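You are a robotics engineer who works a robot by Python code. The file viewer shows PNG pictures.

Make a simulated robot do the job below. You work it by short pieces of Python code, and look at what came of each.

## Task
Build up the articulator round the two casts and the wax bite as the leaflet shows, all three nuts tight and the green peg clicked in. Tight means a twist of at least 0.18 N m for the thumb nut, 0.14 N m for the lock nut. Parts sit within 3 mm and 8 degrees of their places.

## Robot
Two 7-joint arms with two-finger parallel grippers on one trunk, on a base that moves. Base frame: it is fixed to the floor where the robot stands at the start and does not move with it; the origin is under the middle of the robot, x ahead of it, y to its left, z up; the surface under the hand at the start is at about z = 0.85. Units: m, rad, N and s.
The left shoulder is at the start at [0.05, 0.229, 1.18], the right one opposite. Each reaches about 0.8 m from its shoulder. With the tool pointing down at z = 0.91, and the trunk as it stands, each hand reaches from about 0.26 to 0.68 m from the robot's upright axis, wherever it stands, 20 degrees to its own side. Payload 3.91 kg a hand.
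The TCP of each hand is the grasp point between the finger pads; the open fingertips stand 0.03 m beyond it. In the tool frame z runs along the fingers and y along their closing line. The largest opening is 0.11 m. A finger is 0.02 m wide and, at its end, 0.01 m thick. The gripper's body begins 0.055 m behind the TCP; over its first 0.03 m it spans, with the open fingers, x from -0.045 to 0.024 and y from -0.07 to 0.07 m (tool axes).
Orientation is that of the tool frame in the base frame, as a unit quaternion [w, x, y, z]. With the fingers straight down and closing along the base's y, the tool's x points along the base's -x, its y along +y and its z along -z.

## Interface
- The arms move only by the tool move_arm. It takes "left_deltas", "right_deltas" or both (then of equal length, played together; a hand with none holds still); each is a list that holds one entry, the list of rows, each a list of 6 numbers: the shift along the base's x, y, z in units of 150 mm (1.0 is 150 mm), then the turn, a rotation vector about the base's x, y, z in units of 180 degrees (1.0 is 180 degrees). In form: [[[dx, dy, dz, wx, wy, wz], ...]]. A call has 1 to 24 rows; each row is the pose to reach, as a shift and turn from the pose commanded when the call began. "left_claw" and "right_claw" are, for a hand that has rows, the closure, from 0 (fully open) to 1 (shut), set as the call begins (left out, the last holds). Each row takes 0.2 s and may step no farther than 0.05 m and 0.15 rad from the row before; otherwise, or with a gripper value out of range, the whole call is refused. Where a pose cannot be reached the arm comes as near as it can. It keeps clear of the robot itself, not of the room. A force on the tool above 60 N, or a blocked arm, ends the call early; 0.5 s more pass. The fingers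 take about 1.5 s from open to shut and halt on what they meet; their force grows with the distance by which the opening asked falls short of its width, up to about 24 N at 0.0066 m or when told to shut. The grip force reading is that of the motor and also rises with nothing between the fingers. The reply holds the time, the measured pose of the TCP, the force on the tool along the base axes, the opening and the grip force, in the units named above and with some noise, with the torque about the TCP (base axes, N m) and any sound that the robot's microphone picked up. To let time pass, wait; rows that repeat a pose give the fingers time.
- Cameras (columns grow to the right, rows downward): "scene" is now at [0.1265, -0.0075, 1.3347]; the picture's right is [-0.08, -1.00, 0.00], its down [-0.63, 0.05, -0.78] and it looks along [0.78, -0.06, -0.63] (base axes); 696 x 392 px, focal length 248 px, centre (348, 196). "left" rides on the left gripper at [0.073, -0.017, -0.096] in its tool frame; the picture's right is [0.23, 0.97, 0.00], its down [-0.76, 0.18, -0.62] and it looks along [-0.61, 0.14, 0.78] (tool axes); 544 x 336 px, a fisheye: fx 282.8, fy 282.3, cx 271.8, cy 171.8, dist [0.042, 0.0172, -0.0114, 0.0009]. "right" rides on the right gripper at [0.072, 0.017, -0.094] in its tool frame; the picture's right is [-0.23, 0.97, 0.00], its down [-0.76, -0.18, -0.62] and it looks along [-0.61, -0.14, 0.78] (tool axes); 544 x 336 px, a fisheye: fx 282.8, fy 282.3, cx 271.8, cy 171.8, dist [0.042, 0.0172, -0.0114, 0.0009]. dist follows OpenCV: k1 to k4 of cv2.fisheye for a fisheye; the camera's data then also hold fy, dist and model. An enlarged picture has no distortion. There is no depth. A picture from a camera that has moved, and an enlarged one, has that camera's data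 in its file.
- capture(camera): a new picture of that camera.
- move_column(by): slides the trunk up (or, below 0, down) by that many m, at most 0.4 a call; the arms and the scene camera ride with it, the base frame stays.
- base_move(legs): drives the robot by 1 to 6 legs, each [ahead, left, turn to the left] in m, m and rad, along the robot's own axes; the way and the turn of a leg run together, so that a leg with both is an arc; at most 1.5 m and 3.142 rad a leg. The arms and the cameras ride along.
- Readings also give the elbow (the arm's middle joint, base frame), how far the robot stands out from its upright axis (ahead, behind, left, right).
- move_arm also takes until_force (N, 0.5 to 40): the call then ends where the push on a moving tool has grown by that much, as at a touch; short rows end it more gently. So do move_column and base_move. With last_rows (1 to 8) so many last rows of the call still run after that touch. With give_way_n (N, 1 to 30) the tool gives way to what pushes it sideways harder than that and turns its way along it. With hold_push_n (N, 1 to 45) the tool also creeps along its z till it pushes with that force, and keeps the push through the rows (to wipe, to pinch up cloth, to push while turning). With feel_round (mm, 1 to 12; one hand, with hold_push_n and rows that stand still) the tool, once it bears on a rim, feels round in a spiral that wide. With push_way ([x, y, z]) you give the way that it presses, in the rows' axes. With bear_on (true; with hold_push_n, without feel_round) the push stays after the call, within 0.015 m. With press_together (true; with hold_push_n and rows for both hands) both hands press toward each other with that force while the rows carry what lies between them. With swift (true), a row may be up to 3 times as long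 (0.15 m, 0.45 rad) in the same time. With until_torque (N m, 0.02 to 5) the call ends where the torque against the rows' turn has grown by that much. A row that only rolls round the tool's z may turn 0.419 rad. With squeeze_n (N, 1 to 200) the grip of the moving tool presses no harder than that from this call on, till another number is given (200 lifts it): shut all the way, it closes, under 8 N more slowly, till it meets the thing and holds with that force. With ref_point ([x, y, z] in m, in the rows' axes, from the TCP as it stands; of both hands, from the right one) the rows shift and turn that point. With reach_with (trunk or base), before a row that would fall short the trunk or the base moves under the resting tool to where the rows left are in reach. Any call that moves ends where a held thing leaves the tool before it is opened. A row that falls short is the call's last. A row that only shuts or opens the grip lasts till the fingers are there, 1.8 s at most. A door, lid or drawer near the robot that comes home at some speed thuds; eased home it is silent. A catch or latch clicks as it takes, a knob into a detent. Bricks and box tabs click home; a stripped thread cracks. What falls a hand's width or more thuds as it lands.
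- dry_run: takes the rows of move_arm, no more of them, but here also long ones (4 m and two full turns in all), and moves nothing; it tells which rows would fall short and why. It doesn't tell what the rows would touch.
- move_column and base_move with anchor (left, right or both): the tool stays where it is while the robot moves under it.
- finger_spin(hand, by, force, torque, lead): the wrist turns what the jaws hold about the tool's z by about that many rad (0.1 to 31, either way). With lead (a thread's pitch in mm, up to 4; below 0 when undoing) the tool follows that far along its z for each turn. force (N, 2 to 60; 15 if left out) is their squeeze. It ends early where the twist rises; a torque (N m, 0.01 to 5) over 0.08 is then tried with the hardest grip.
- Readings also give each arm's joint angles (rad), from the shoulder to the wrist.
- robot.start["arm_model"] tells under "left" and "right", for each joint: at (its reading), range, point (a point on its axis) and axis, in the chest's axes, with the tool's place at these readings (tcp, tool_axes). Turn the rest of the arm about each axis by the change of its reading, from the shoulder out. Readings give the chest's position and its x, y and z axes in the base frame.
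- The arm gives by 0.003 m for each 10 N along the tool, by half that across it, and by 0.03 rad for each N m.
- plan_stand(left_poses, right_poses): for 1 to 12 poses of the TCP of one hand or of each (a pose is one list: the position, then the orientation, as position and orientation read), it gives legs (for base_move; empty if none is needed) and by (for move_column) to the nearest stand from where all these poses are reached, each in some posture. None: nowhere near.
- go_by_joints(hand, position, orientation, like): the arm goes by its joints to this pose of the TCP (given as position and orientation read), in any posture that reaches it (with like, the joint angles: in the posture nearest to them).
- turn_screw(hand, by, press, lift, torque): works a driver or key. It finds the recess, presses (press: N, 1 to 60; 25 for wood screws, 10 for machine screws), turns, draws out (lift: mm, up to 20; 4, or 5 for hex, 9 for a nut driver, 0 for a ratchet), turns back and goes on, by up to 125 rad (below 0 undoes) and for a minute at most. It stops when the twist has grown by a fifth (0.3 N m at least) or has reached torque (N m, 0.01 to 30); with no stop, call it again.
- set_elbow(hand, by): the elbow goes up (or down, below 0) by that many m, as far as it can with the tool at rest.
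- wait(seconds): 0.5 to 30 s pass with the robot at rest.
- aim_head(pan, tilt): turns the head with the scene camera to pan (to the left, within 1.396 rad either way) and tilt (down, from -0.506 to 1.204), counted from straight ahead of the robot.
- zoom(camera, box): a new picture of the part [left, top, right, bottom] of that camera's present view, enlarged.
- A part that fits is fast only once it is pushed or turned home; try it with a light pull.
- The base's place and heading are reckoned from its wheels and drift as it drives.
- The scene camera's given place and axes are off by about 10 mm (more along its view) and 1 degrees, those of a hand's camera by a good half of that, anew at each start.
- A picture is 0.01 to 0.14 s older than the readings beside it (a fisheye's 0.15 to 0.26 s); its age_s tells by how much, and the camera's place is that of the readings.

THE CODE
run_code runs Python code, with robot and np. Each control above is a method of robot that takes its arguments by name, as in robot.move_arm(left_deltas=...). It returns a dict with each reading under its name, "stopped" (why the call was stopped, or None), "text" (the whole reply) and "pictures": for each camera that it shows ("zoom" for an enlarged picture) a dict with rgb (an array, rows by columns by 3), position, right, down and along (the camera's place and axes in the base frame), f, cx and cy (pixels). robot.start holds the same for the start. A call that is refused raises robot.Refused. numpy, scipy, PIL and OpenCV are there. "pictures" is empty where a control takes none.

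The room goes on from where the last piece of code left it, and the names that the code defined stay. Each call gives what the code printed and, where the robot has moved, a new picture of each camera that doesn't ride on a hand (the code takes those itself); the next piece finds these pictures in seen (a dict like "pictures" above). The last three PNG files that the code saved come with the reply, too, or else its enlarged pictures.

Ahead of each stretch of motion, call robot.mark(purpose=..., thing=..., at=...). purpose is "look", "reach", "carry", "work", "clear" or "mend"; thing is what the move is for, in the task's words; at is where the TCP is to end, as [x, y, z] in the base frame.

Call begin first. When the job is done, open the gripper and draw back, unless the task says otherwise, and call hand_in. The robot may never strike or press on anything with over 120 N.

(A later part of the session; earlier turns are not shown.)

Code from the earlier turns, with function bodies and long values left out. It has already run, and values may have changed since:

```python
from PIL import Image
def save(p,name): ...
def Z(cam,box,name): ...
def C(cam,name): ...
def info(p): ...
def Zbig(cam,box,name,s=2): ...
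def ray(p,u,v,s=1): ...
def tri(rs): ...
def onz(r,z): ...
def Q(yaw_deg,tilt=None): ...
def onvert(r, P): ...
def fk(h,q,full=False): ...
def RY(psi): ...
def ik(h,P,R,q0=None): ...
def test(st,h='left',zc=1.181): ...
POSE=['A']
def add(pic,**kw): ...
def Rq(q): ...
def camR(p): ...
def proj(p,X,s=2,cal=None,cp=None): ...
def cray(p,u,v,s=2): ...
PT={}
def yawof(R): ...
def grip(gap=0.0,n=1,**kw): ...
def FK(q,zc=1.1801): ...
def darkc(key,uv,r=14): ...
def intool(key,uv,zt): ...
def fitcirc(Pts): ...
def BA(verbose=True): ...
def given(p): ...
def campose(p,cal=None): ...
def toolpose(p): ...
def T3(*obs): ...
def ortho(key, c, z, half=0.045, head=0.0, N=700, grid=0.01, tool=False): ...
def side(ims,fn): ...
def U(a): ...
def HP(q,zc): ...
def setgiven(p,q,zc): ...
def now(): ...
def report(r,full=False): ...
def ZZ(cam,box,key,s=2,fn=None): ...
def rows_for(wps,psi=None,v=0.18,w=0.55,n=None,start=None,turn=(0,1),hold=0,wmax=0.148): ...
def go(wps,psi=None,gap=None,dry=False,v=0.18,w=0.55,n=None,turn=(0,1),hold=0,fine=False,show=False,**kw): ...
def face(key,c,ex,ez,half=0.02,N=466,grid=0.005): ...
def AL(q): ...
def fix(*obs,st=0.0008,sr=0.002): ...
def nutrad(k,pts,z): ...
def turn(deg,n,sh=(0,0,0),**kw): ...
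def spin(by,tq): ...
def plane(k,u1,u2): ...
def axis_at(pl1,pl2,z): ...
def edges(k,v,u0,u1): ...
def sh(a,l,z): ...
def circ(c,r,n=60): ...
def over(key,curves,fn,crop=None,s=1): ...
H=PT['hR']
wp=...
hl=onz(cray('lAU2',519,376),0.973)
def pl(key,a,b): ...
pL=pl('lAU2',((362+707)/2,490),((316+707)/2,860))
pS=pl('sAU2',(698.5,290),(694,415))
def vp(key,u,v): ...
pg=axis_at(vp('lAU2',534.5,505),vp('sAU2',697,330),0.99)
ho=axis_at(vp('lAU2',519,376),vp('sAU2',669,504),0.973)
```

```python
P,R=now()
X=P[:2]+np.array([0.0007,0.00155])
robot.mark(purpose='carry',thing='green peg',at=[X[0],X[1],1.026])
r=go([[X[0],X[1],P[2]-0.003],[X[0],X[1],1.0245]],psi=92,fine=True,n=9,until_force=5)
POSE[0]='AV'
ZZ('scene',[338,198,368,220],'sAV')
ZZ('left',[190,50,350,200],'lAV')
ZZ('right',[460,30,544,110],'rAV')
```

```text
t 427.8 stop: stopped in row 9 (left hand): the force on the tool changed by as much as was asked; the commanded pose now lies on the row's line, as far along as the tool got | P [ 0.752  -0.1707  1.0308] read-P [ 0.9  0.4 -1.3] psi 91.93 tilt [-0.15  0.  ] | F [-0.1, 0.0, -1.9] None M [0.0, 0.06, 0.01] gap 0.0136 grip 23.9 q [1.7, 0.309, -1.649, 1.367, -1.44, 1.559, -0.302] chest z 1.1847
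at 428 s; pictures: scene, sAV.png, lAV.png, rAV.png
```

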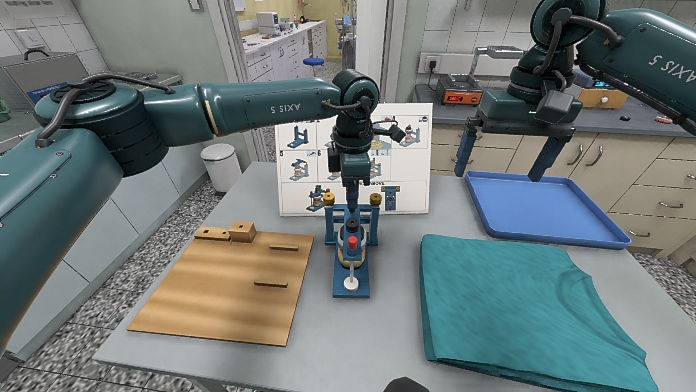

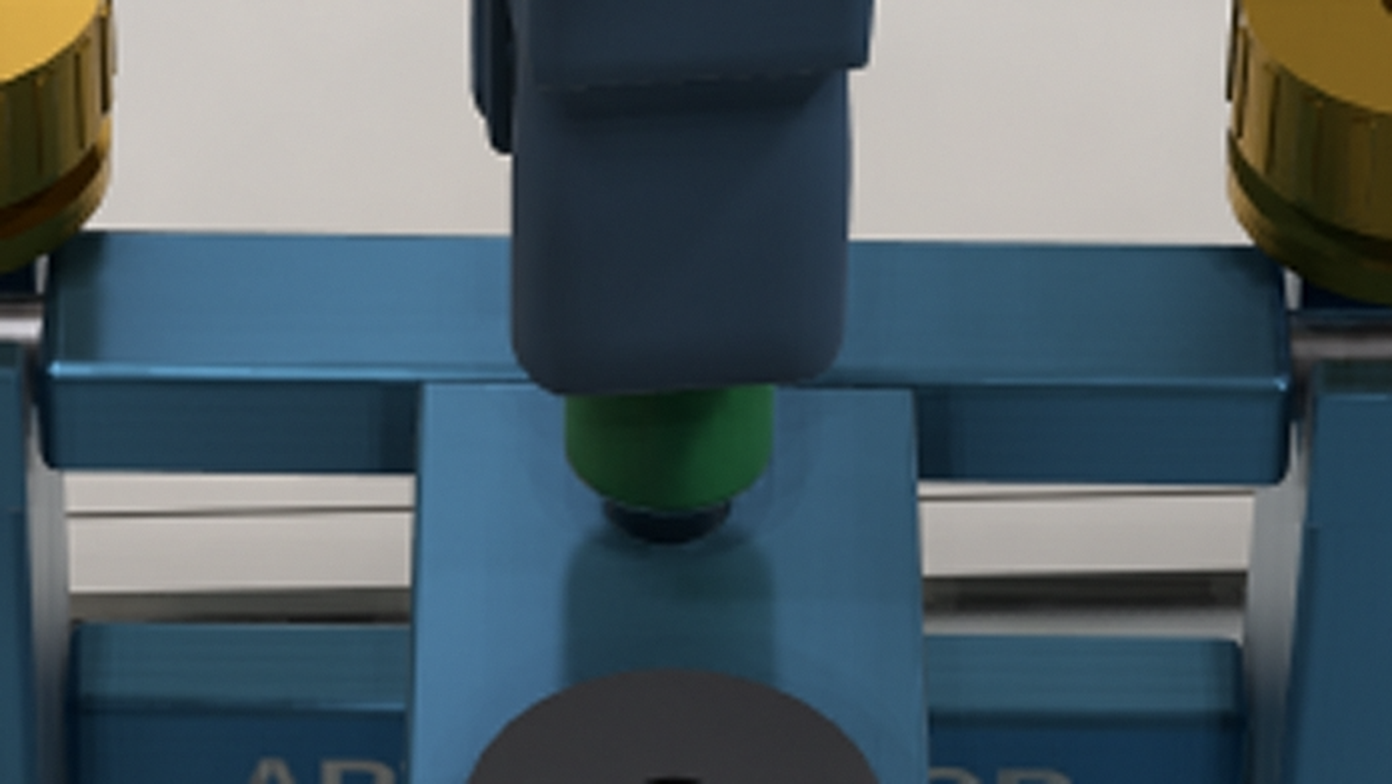

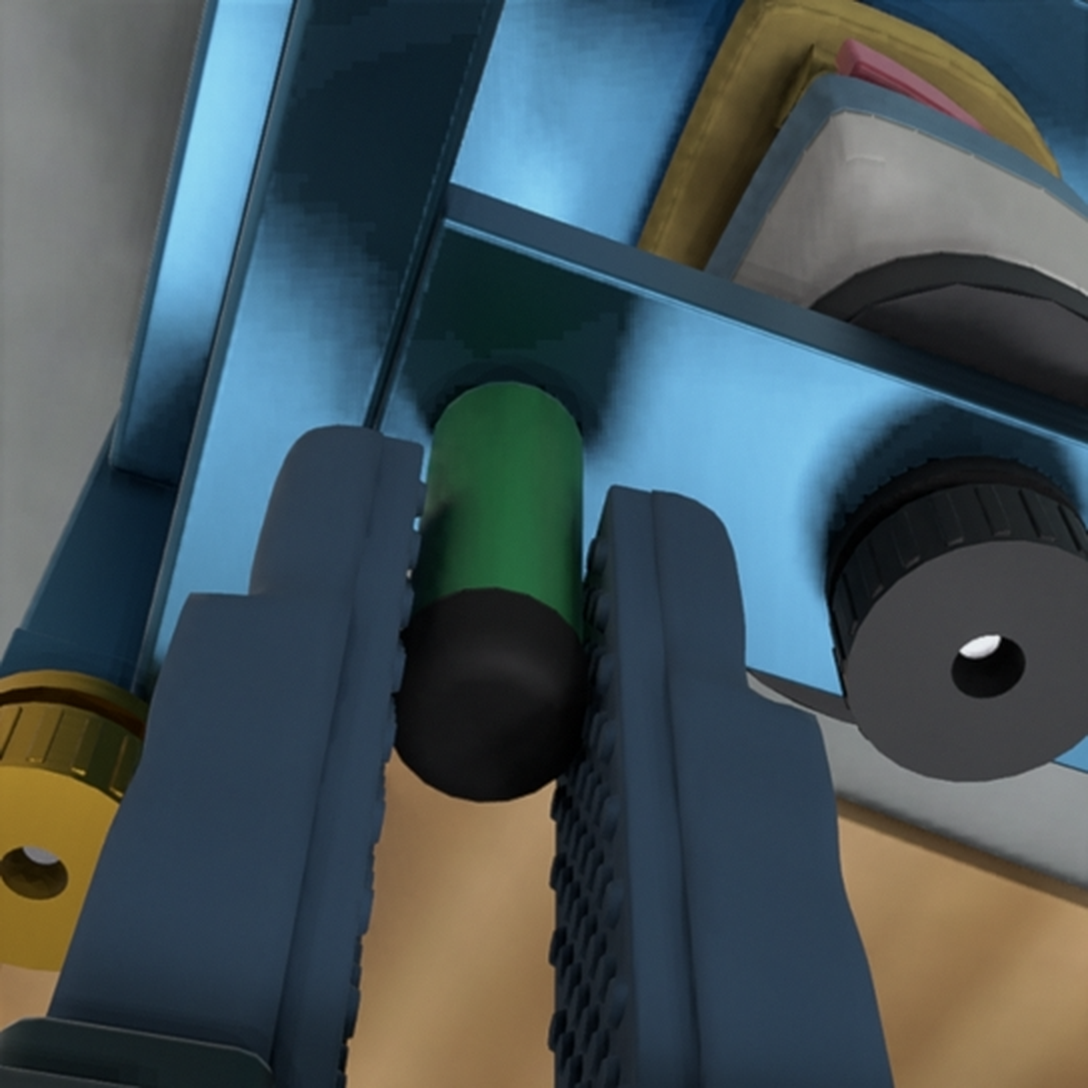

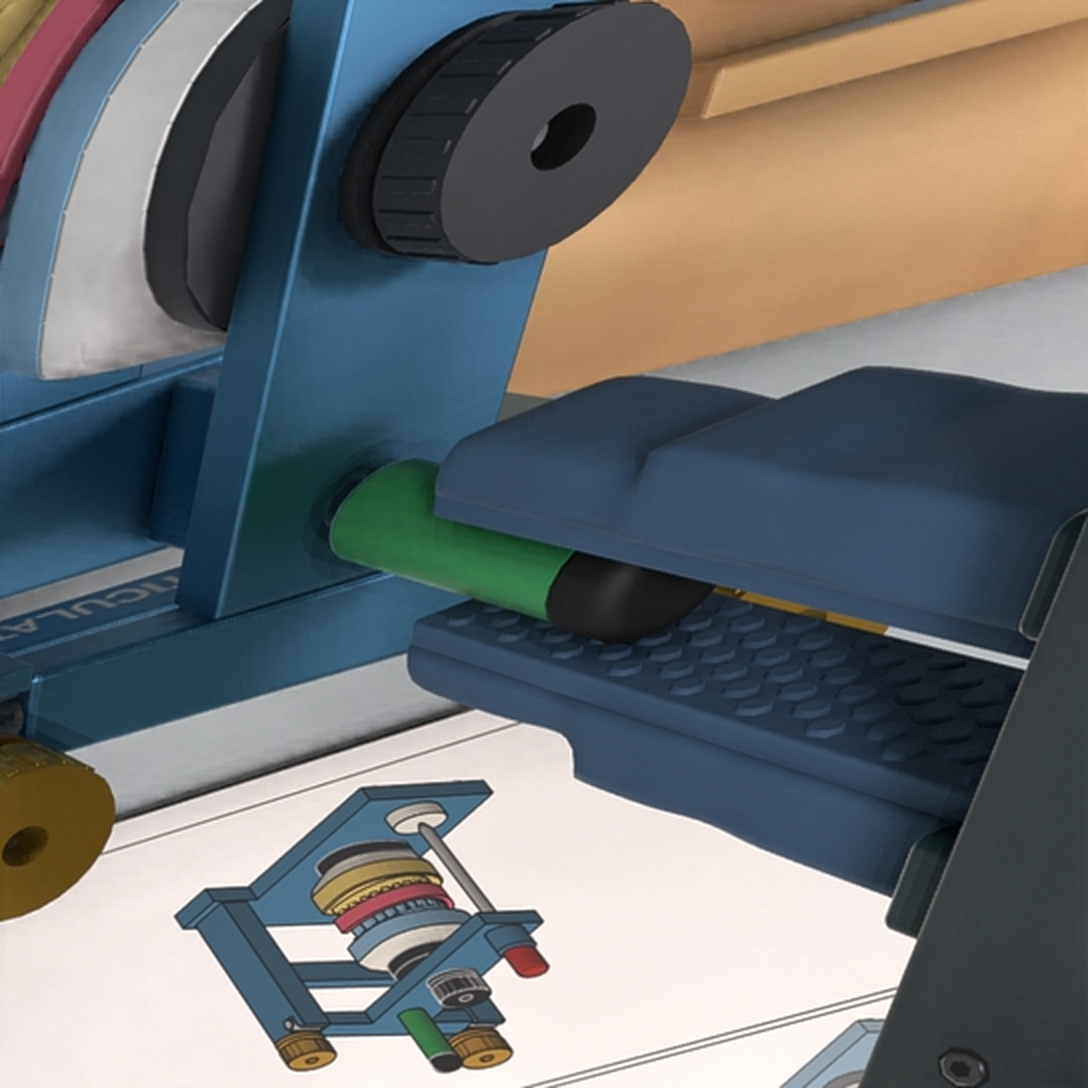

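```python
P,R=now()
robot.mark(purpose='work',thing='green peg',at=[P[0],P[1],1.026])
r=go([[P[0],P[1],1.018]],psi=92,fine=True,n=9,hold=1,until_force=20)
print(r['text'])
POSE[0]='AW'
ZZ('scene',[338,198,368,220],'sAW')
ZZ('left',[190,50,350,200],'lAW')
ZZ('right',[460,30,544,110],'rAW')
```

```text
t 429.9 stop: None | P [ 0.7526 -0.1708  1.024 ] read-P [-1.3 -0.6 -0.9] psi 92.07 tilt [ 0.33 -0.14] | F [1.9, 2.7, 12.4] None M [0.03, -0.06, -0.02] gap 0.0135 grip 23.9 q [1.691, 0.312, -1.655, 1.375, -1.454, 1.543, -0.295] chest z 1.1841
   >> ['heard: snap']
time: 429.9
left_position: [0.7513, -0.1714, 1.0231]
left_orientation: [-0.001, 0.72, -0.694, 0.003]
left_wrist_force: [1.9, 2.7, 12.4]
left_moment: [0.03, -0.06, -0.02]
left_finger_gap: 0.0135
left_gripper_force: 23.9
left_joint angles: [1.691, 0.312, -1.655, 1.375, -1.454, 1.543, -0.295]
left_elbow: [0.6343, 0.1065, 1.215]
right_position: [0.689, -0.406, 1.1313]
right_orientation: [0.002, 0.092, 0.996, 0.0]
right_wrist_force: [0.3, -0.5, -0.7]
right_moment: [0.04, -0.01, 0.01]
right_finger_gap: 0.1099
right_gripper_force: 0.0
right_joint angles: [1.7, 0.648, -1.319, 1.529, -1.477, 1.902, -2.232]
right_elbow: [0.4657, -0.5783, 1.2194]
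left joints allow a turn about the tool's z of: [2.618, -3.316]
trunk travel left (down, up): [-0.403, 0.1]
robot x, y, heading: [0.2358, -0.1309, -0.186]
stands out: [0.574, 0.295, 0.368, 0.47]
chest position: [0.235, -0.1301, 1.1841]
chest axes: [[0.9833, -0.1819, 0.0009], [0.1819, 0.9833, -0.0001], [-0.0009, 0.0003, 1.0]]
head pan, tilt: [0.12, 0.681]
heard: snap
at 430 s; pictures: scene, sAW.png, lAW.png, rAW.png
```

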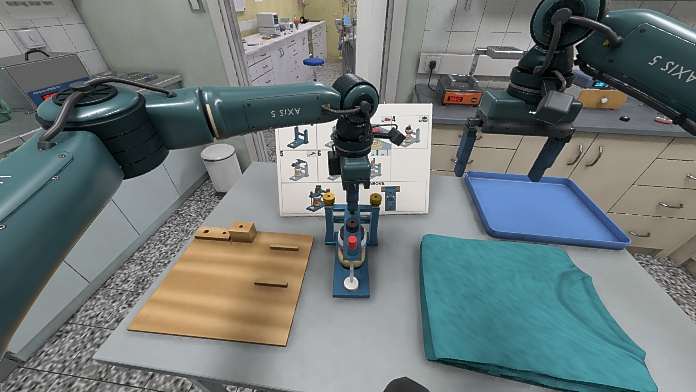

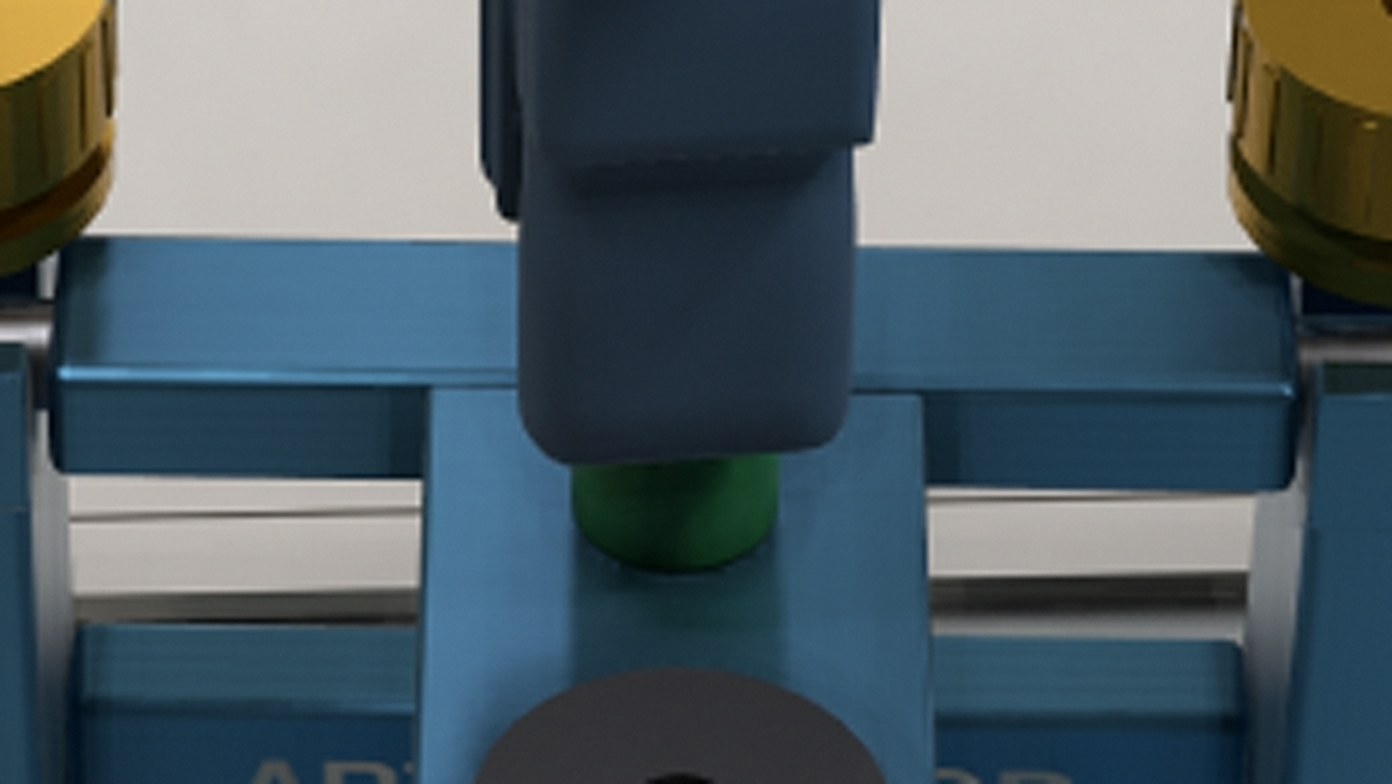

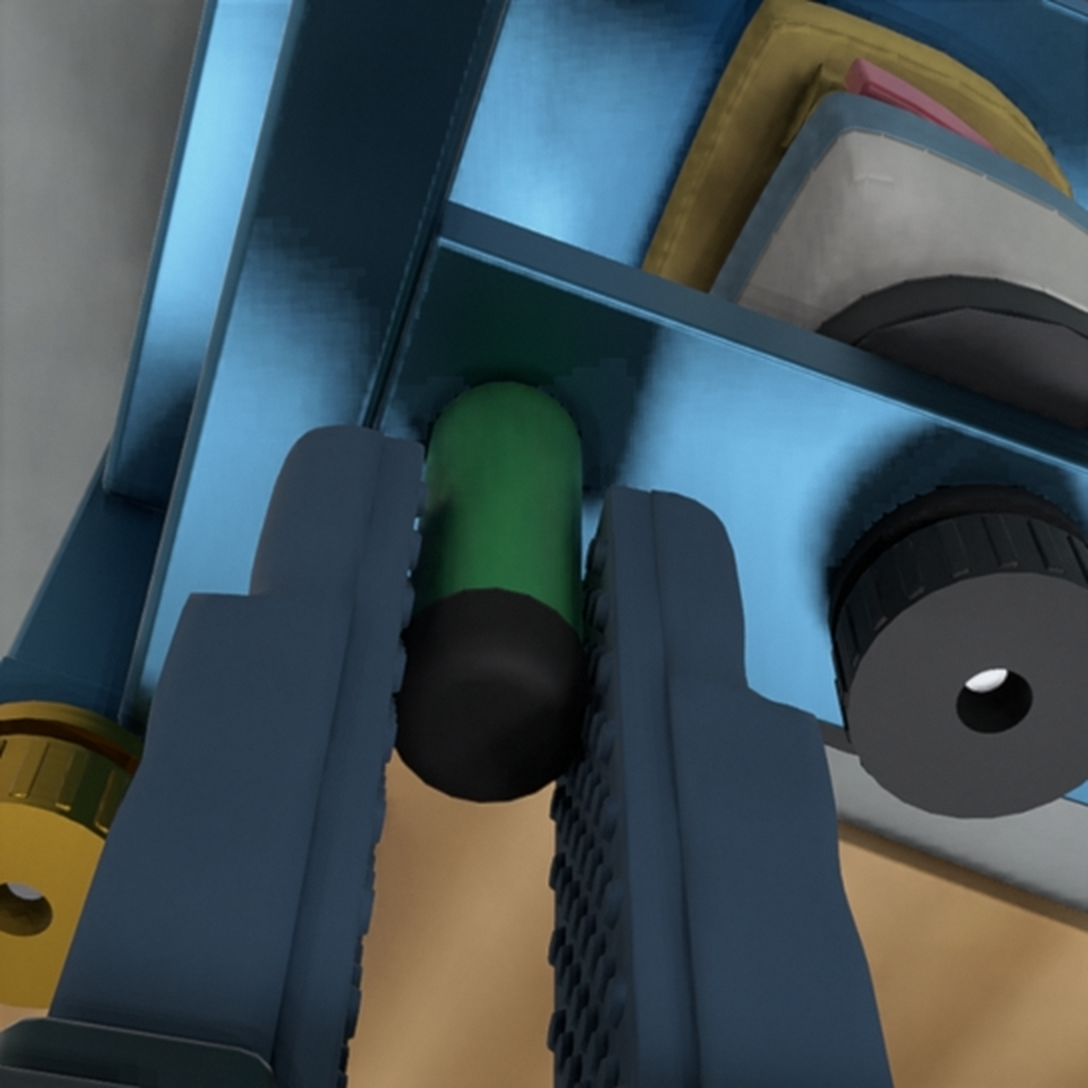

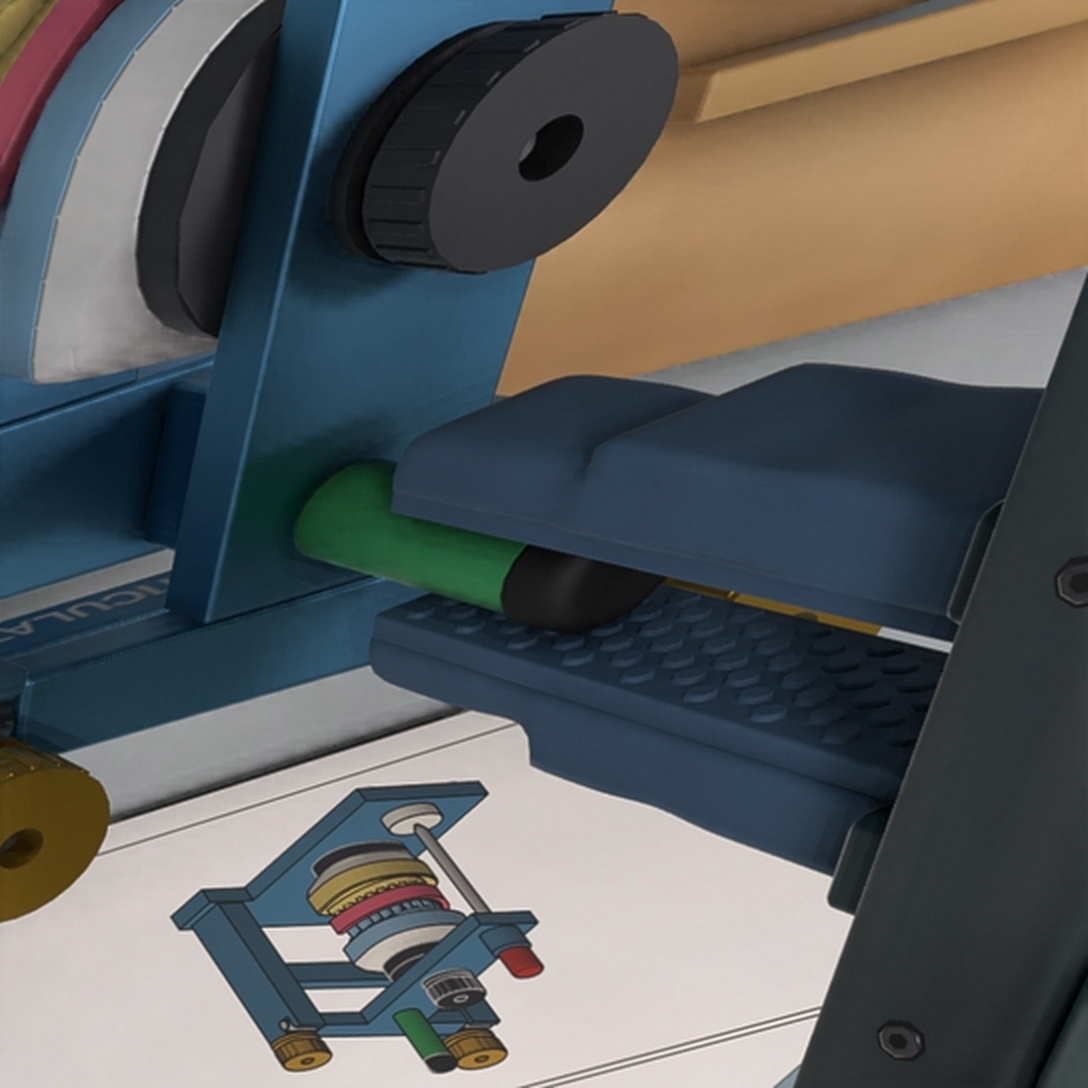

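```python
robot.mark(purpose='work',thing='green peg',at=[0.7522,-0.1707,1.027])
def up(d,n,**kw):
    rows=[[0,0,d*min(1,(i+1)/n)/0.15,0,0,0] for i in range(n+2)]
    r=robot.move_arm(left_deltas=[rows],**kw); report(r); return r
r=up(0.0045,3)
fz=r['left_mean force'][2] if r.get('left_mean force') else r['left_wrist_force'][2]
d=float(np.clip((fz+3.5)*0.00038,0,0.003)); print(fz,d)
if d>0.0004: r=up(d,2)
POSE[0]='AX'
ZZ('scene',[338,198,368,220],'sAX')
ZZ('right',[460,30,544,110],'rAX')
```

```text
t 431.0 stop: None | P [ 0.752  -0.1707  1.0245] read-P [-0.4 -0.8 -1.4] psi 92.01 tilt [-0.01 -0.09] | F [0.5, 1.1, 3.4] [0.03, 0.31, 3.31] M [-0.01, -0.06, 0.01] gap 0.0135 grip 24.2 q [1.691, 0.311, -1.653, 1.372, -1.449, 1.548, -0.298] chest z 1.1839
3.31 0.0025878000000000003
t 431.9 stop: None | P [ 0.7522 -0.1699  1.0231] read-P [-0.7 -1.2  0.2] psi 92.06 tilt [-0.05  0.01] | F [0.0, 0.4, 0.7] [0.26, -0.39, 0.17] M [-0.02, 0.02, -0.01] gap 0.0135 grip 24.0 q [1.691, 0.312, -1.653, 1.372, -1.449, 1.55, -0.298] chest z 1.1825
at 432 s; pictures: scene, sAX.png, rAX.png
```

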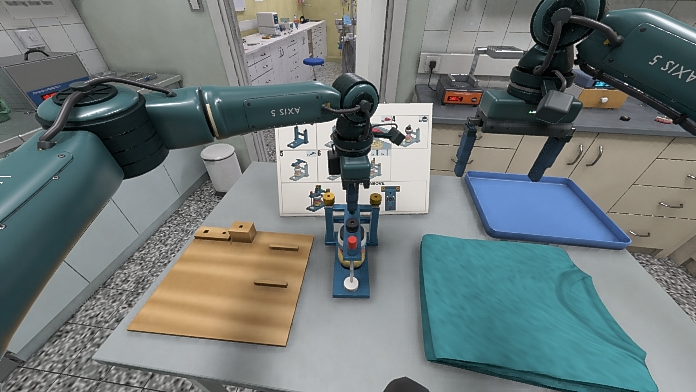

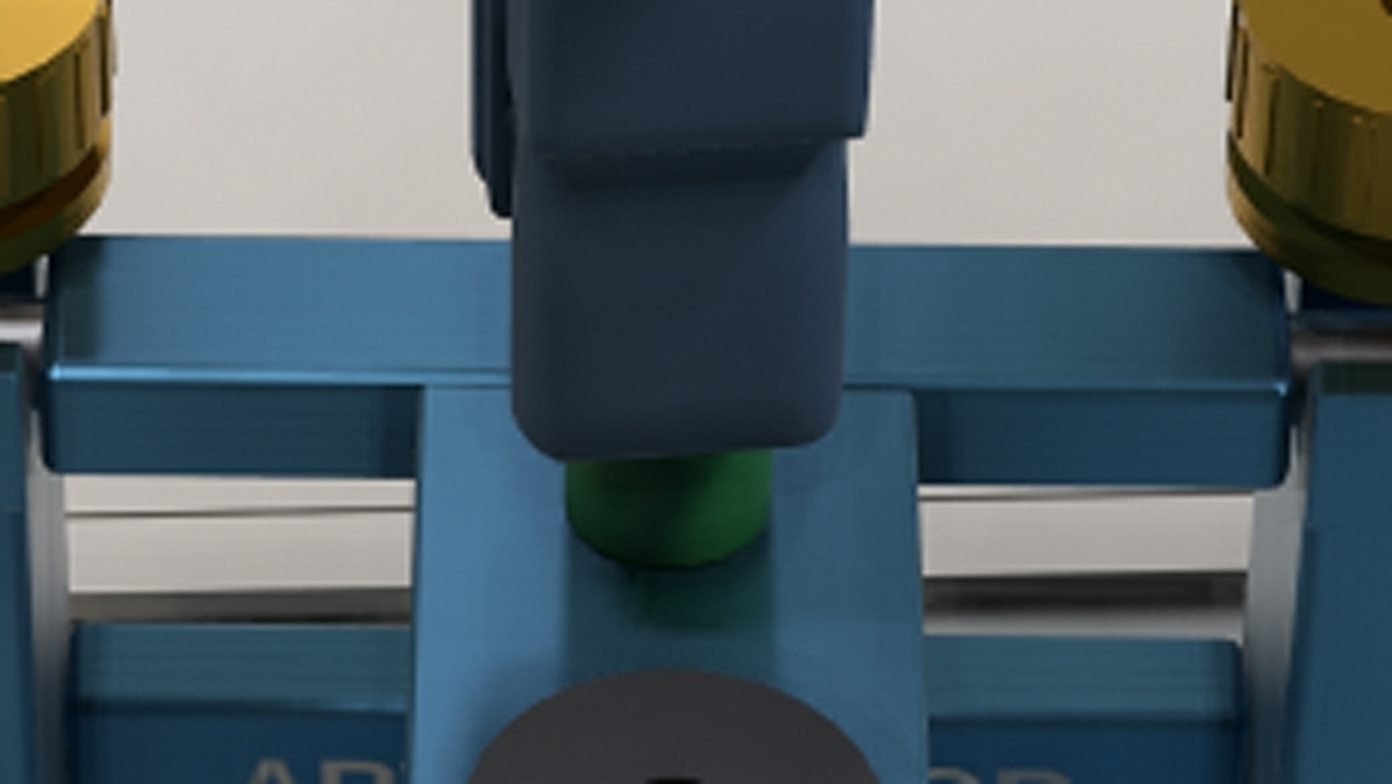

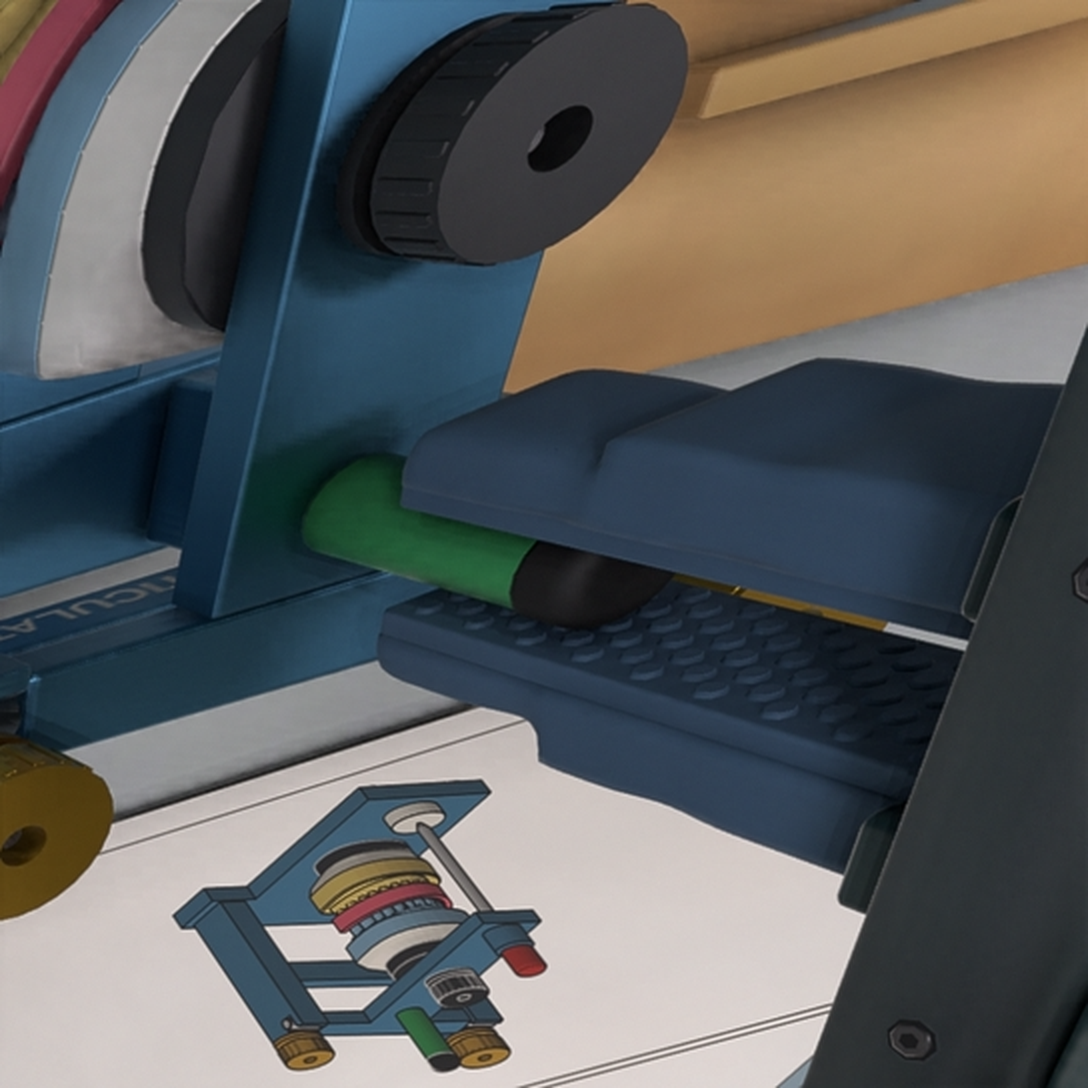

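```python
r=up(0.0025,2)
POSE[0]='AY'
ZZ('scene',[338,198,368,220],'sAY')
ZZ('right',[460,30,544,110],'rAY')
```

```text
t 432.8 stop: None | P [ 0.7517 -0.1704  1.0247] read-P [ 0.  -0.7 -0.6] psi 91.99 tilt [-0.09  0.01] | F [0.1, 0.3, -2.4] [-0.28, 0.25, -2.09] M [-0.03, -0.05, 0.0] gap 0.0135 grip 24.1 q [1.693, 0.311, -1.651, 1.372, -1.447, 1.553, -0.298] chest z 1.1826
at 433 s; pictures: scene, sAY.png, rAY.png
```

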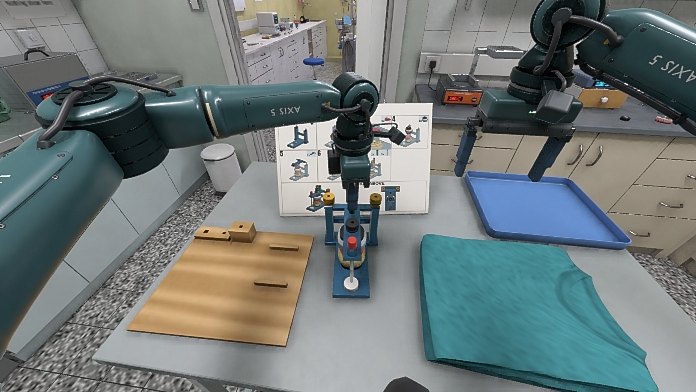

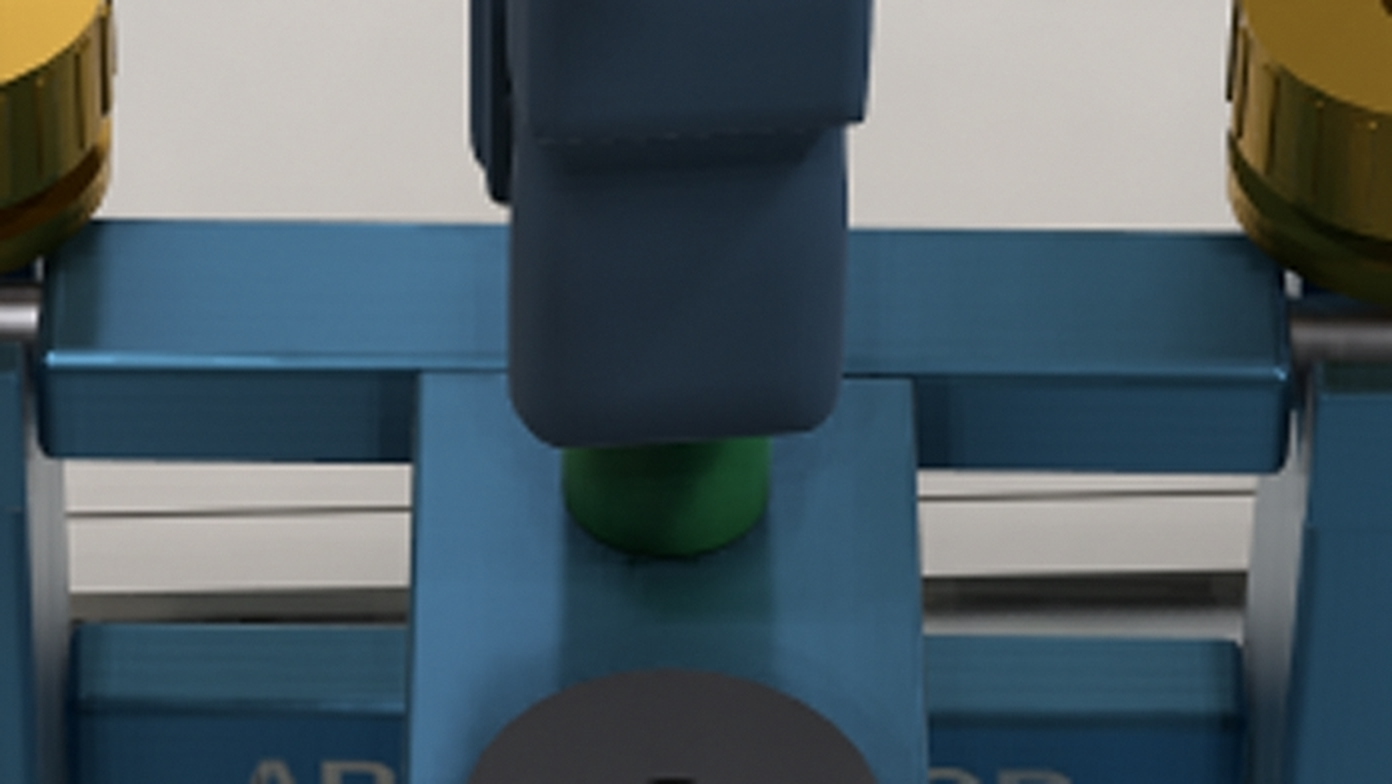

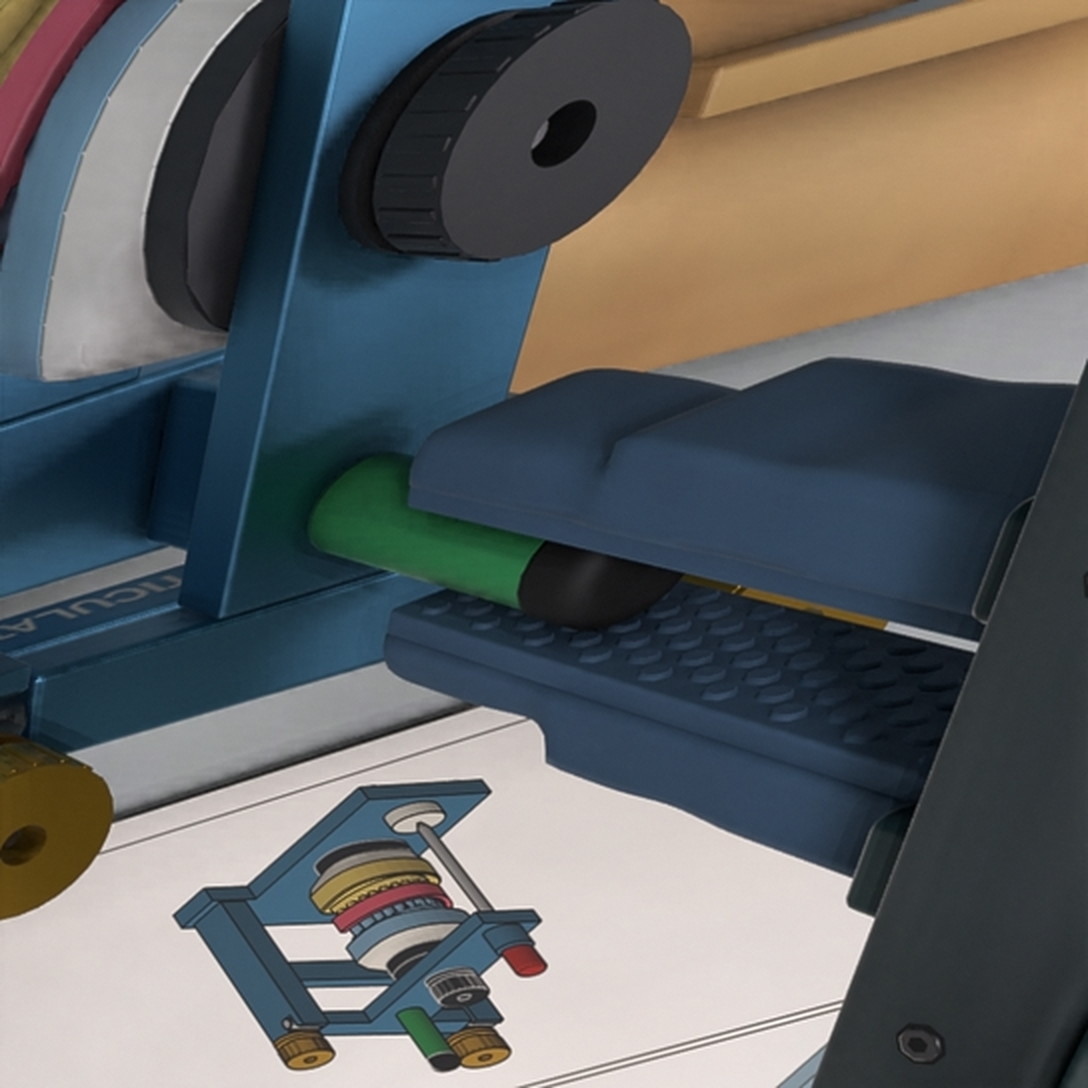

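```python
robot.mark(purpose='clear',thing='green peg',at=[0.64,0.06,1.12])
r=robot.move_arm(left_deltas=[[[0,0,-0.0015/0.15,0,0,0],[0,0,-0.003/0.15,0,0,0]]]); report(r)
r=grip(0.036)
P,R=now()
r=go([[P[0],P[1],1.07],[0.72,-0.11,1.11],[0.64,0.06,1.12]],psi=80,fine=True,turn=(0.3,1))
POSE[0]='AZ'
ZZ('scene',[310,180,400,302],'sAZ')
ZZ('right',[395,0,544,130],'rAZ')
ZZ('scene',[328,215,378,275],'sAZ2')
```

```text
t 433.4 stop: None | P [ 0.7521 -0.1703  1.0238] read-P [-0.  -0.8  1.7] psi 91.93 tilt [-0.03 -0.1 ] | F [0.2, -1.4, 0.6] None M [-0.1, -0.01, -0.02] gap 0.0135 grip 23.9 q [1.691, 0.312, -1.651, 1.372, -1.449, 1.55, -0.3] chest z 1.1826
t 434.2 stop: None | P [ 0.7519 -0.17    1.0222] read-P [0.1 0.6 0.4] psi 91.89 tilt [-0.05 -0.16] | F [0.3, 0.0, 0.0] [0.48, -0.72, 0.39] M [-0.03, 0.02, 0.0] gap 0.0355 grip 0.0 q [1.689, 0.314, -1.653, 1.375, -1.45, 1.546, -0.3] chest z 1.1826
t 436.8 stop: None | P [0.6399 0.0593 1.1218] read-P [-0.1 -1.1  1.1] psi 80.02 tilt [-0.26  0.1 ] | F [-0.2, -0.7, -0.4] None M [-0.01, 0.0, 0.0] gap 0.0355 grip 0.1 q [1.887, 1.108, -1.484, 2.093, -1.253, 1.819, -0.531] chest z 1.1827
at 437 s; pictures: scene, sAZ.png, rAZ.png, sAZ2.png
```

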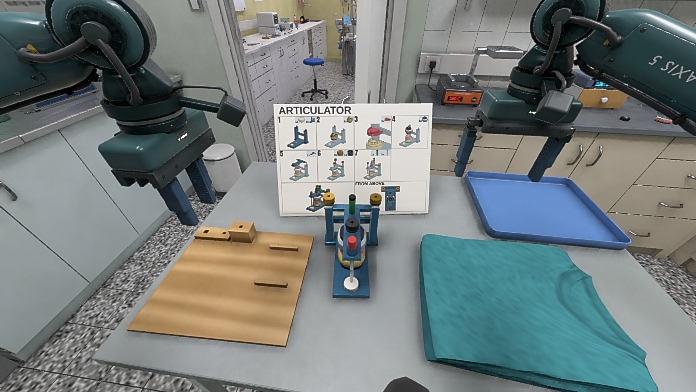

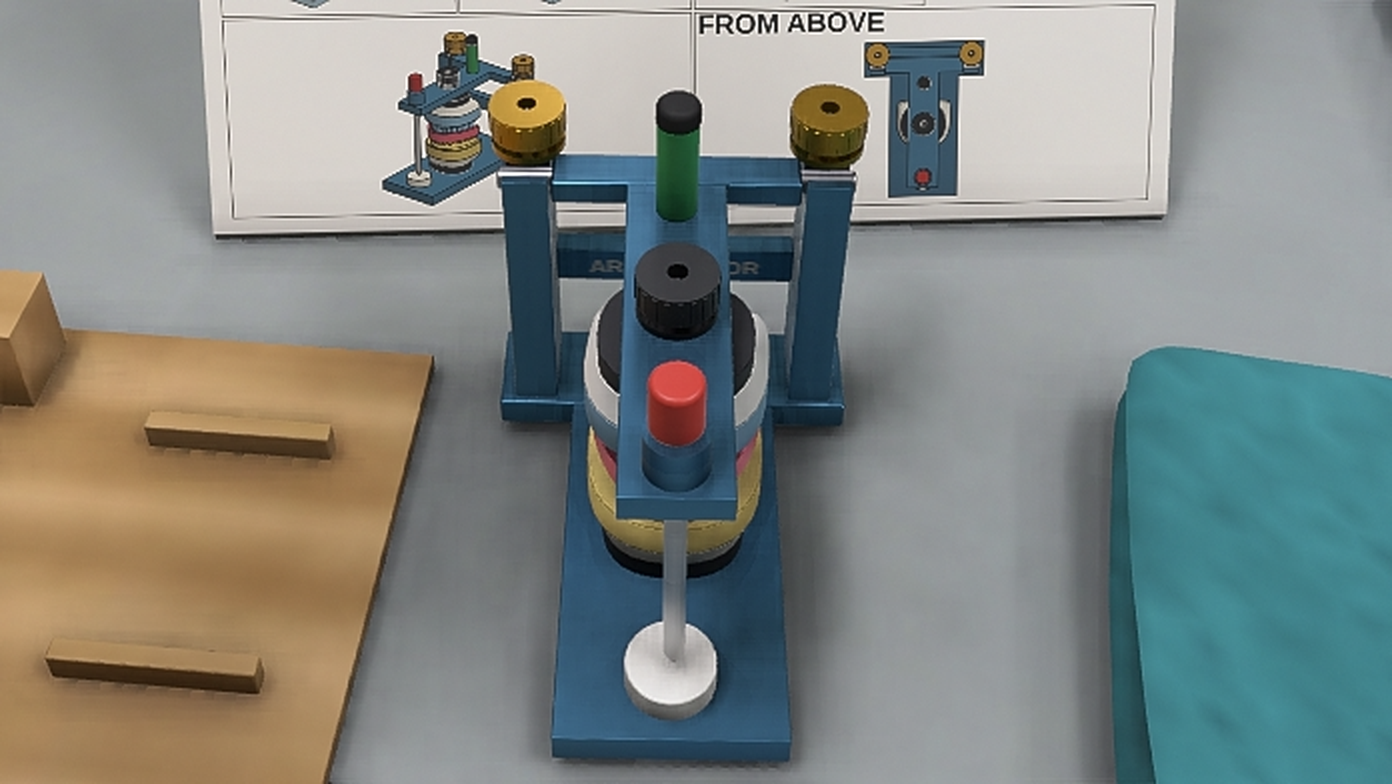

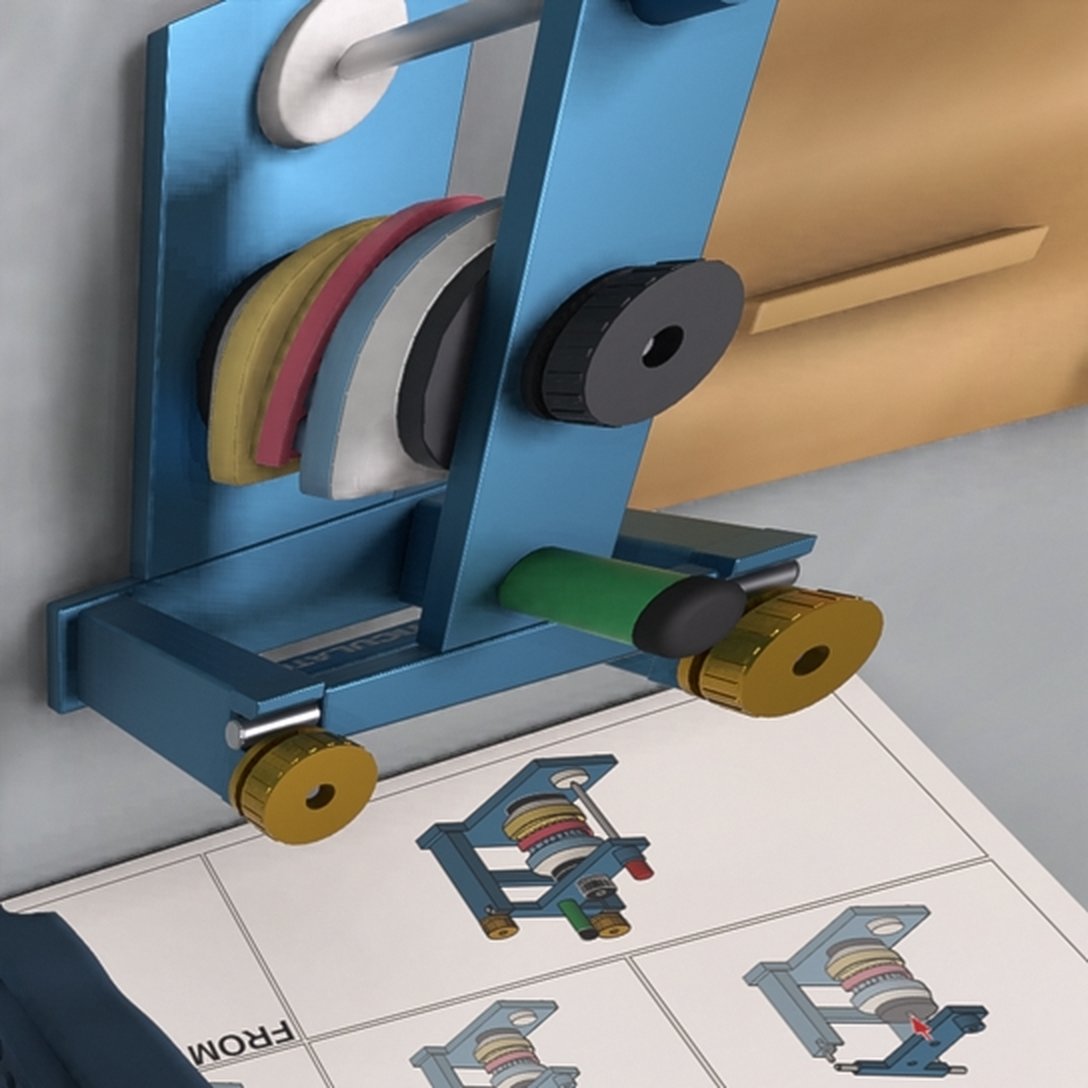

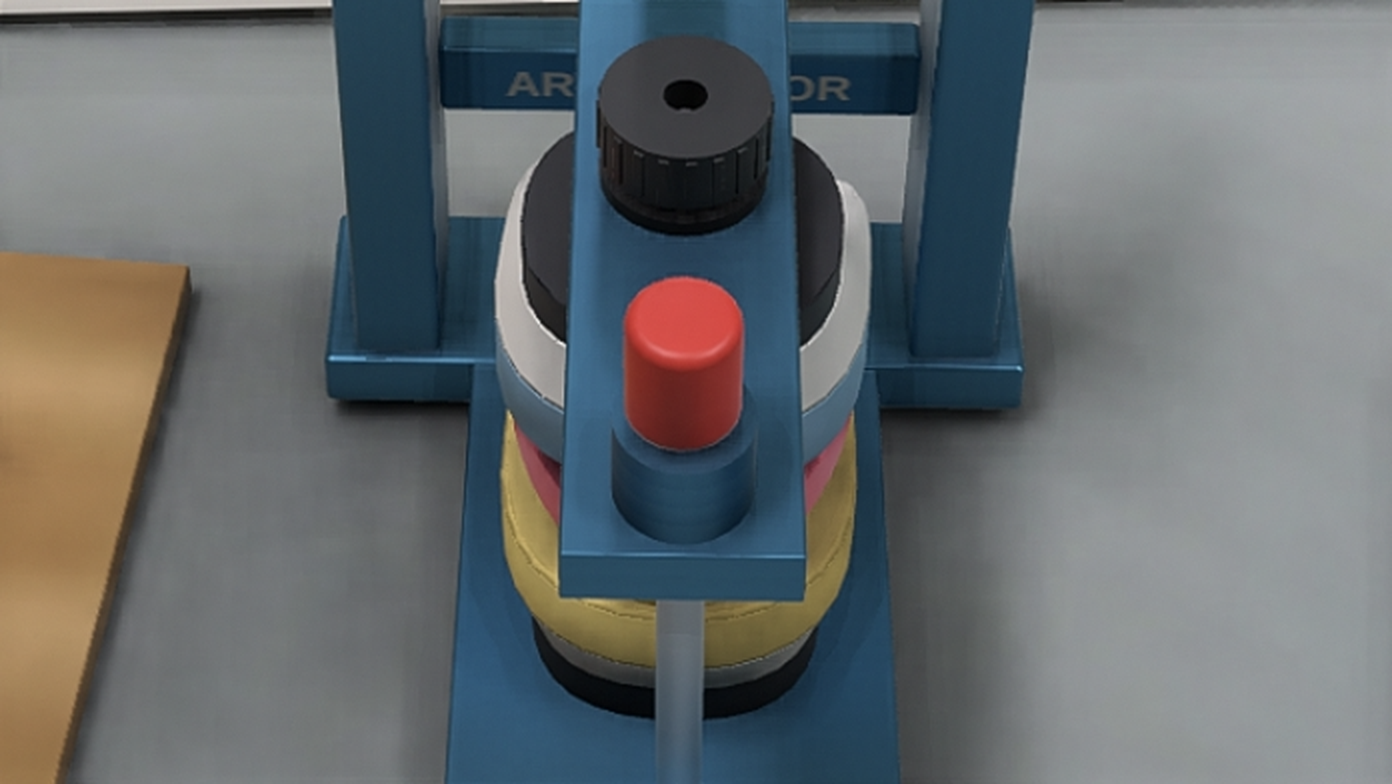

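```python
a=np.asarray(Image.open('rAU.png').convert('RGB')).astype(float); b=np.asarray(Image.open('rAZ.png').convert('RGB')).astype(float)
import cv2
def sh(box):
    x0,y0,x1,y1=box
    A=a[y0:y1,x0:x1].mean(2); B=b[y0:y1,x0:x1].mean(2)
    return np.round(cv2.phaseCorrelate(A,B,cv2.createHanningWindow(A.shape[::-1],cv2.CV_64F))[0],2)
for n,bx in dict(disc=(240,0,430,170),lower=(180,230,290,500),wax=(245,330,320,480),upper=(300,300,440,510),black=(510,240,760,440),brassR=(215,700,390,860),frame=(30,560,160,730)).items(): print(n,sh(bx))
w=np.concatenate([a[170:520,170:780],b[170:520,170:780]],0).astype(np.uint8)
Image.fromarray(w).resize((1220,1400),Image.LANCZOS).save('cmp.png')
ZZ('scene',[270,98,440,220],'leafAll')
```

```text
disc [-0.31  0.46]
lower [0.12 0.08]
wax [0.83 1.08]
upper [0.72 0.15]
black [0.99 0.28]
brassR [0.31 0.27]
frame [0.49 0.4 ]
at 437 s; pictures: cmp.png, leafAll.png
```

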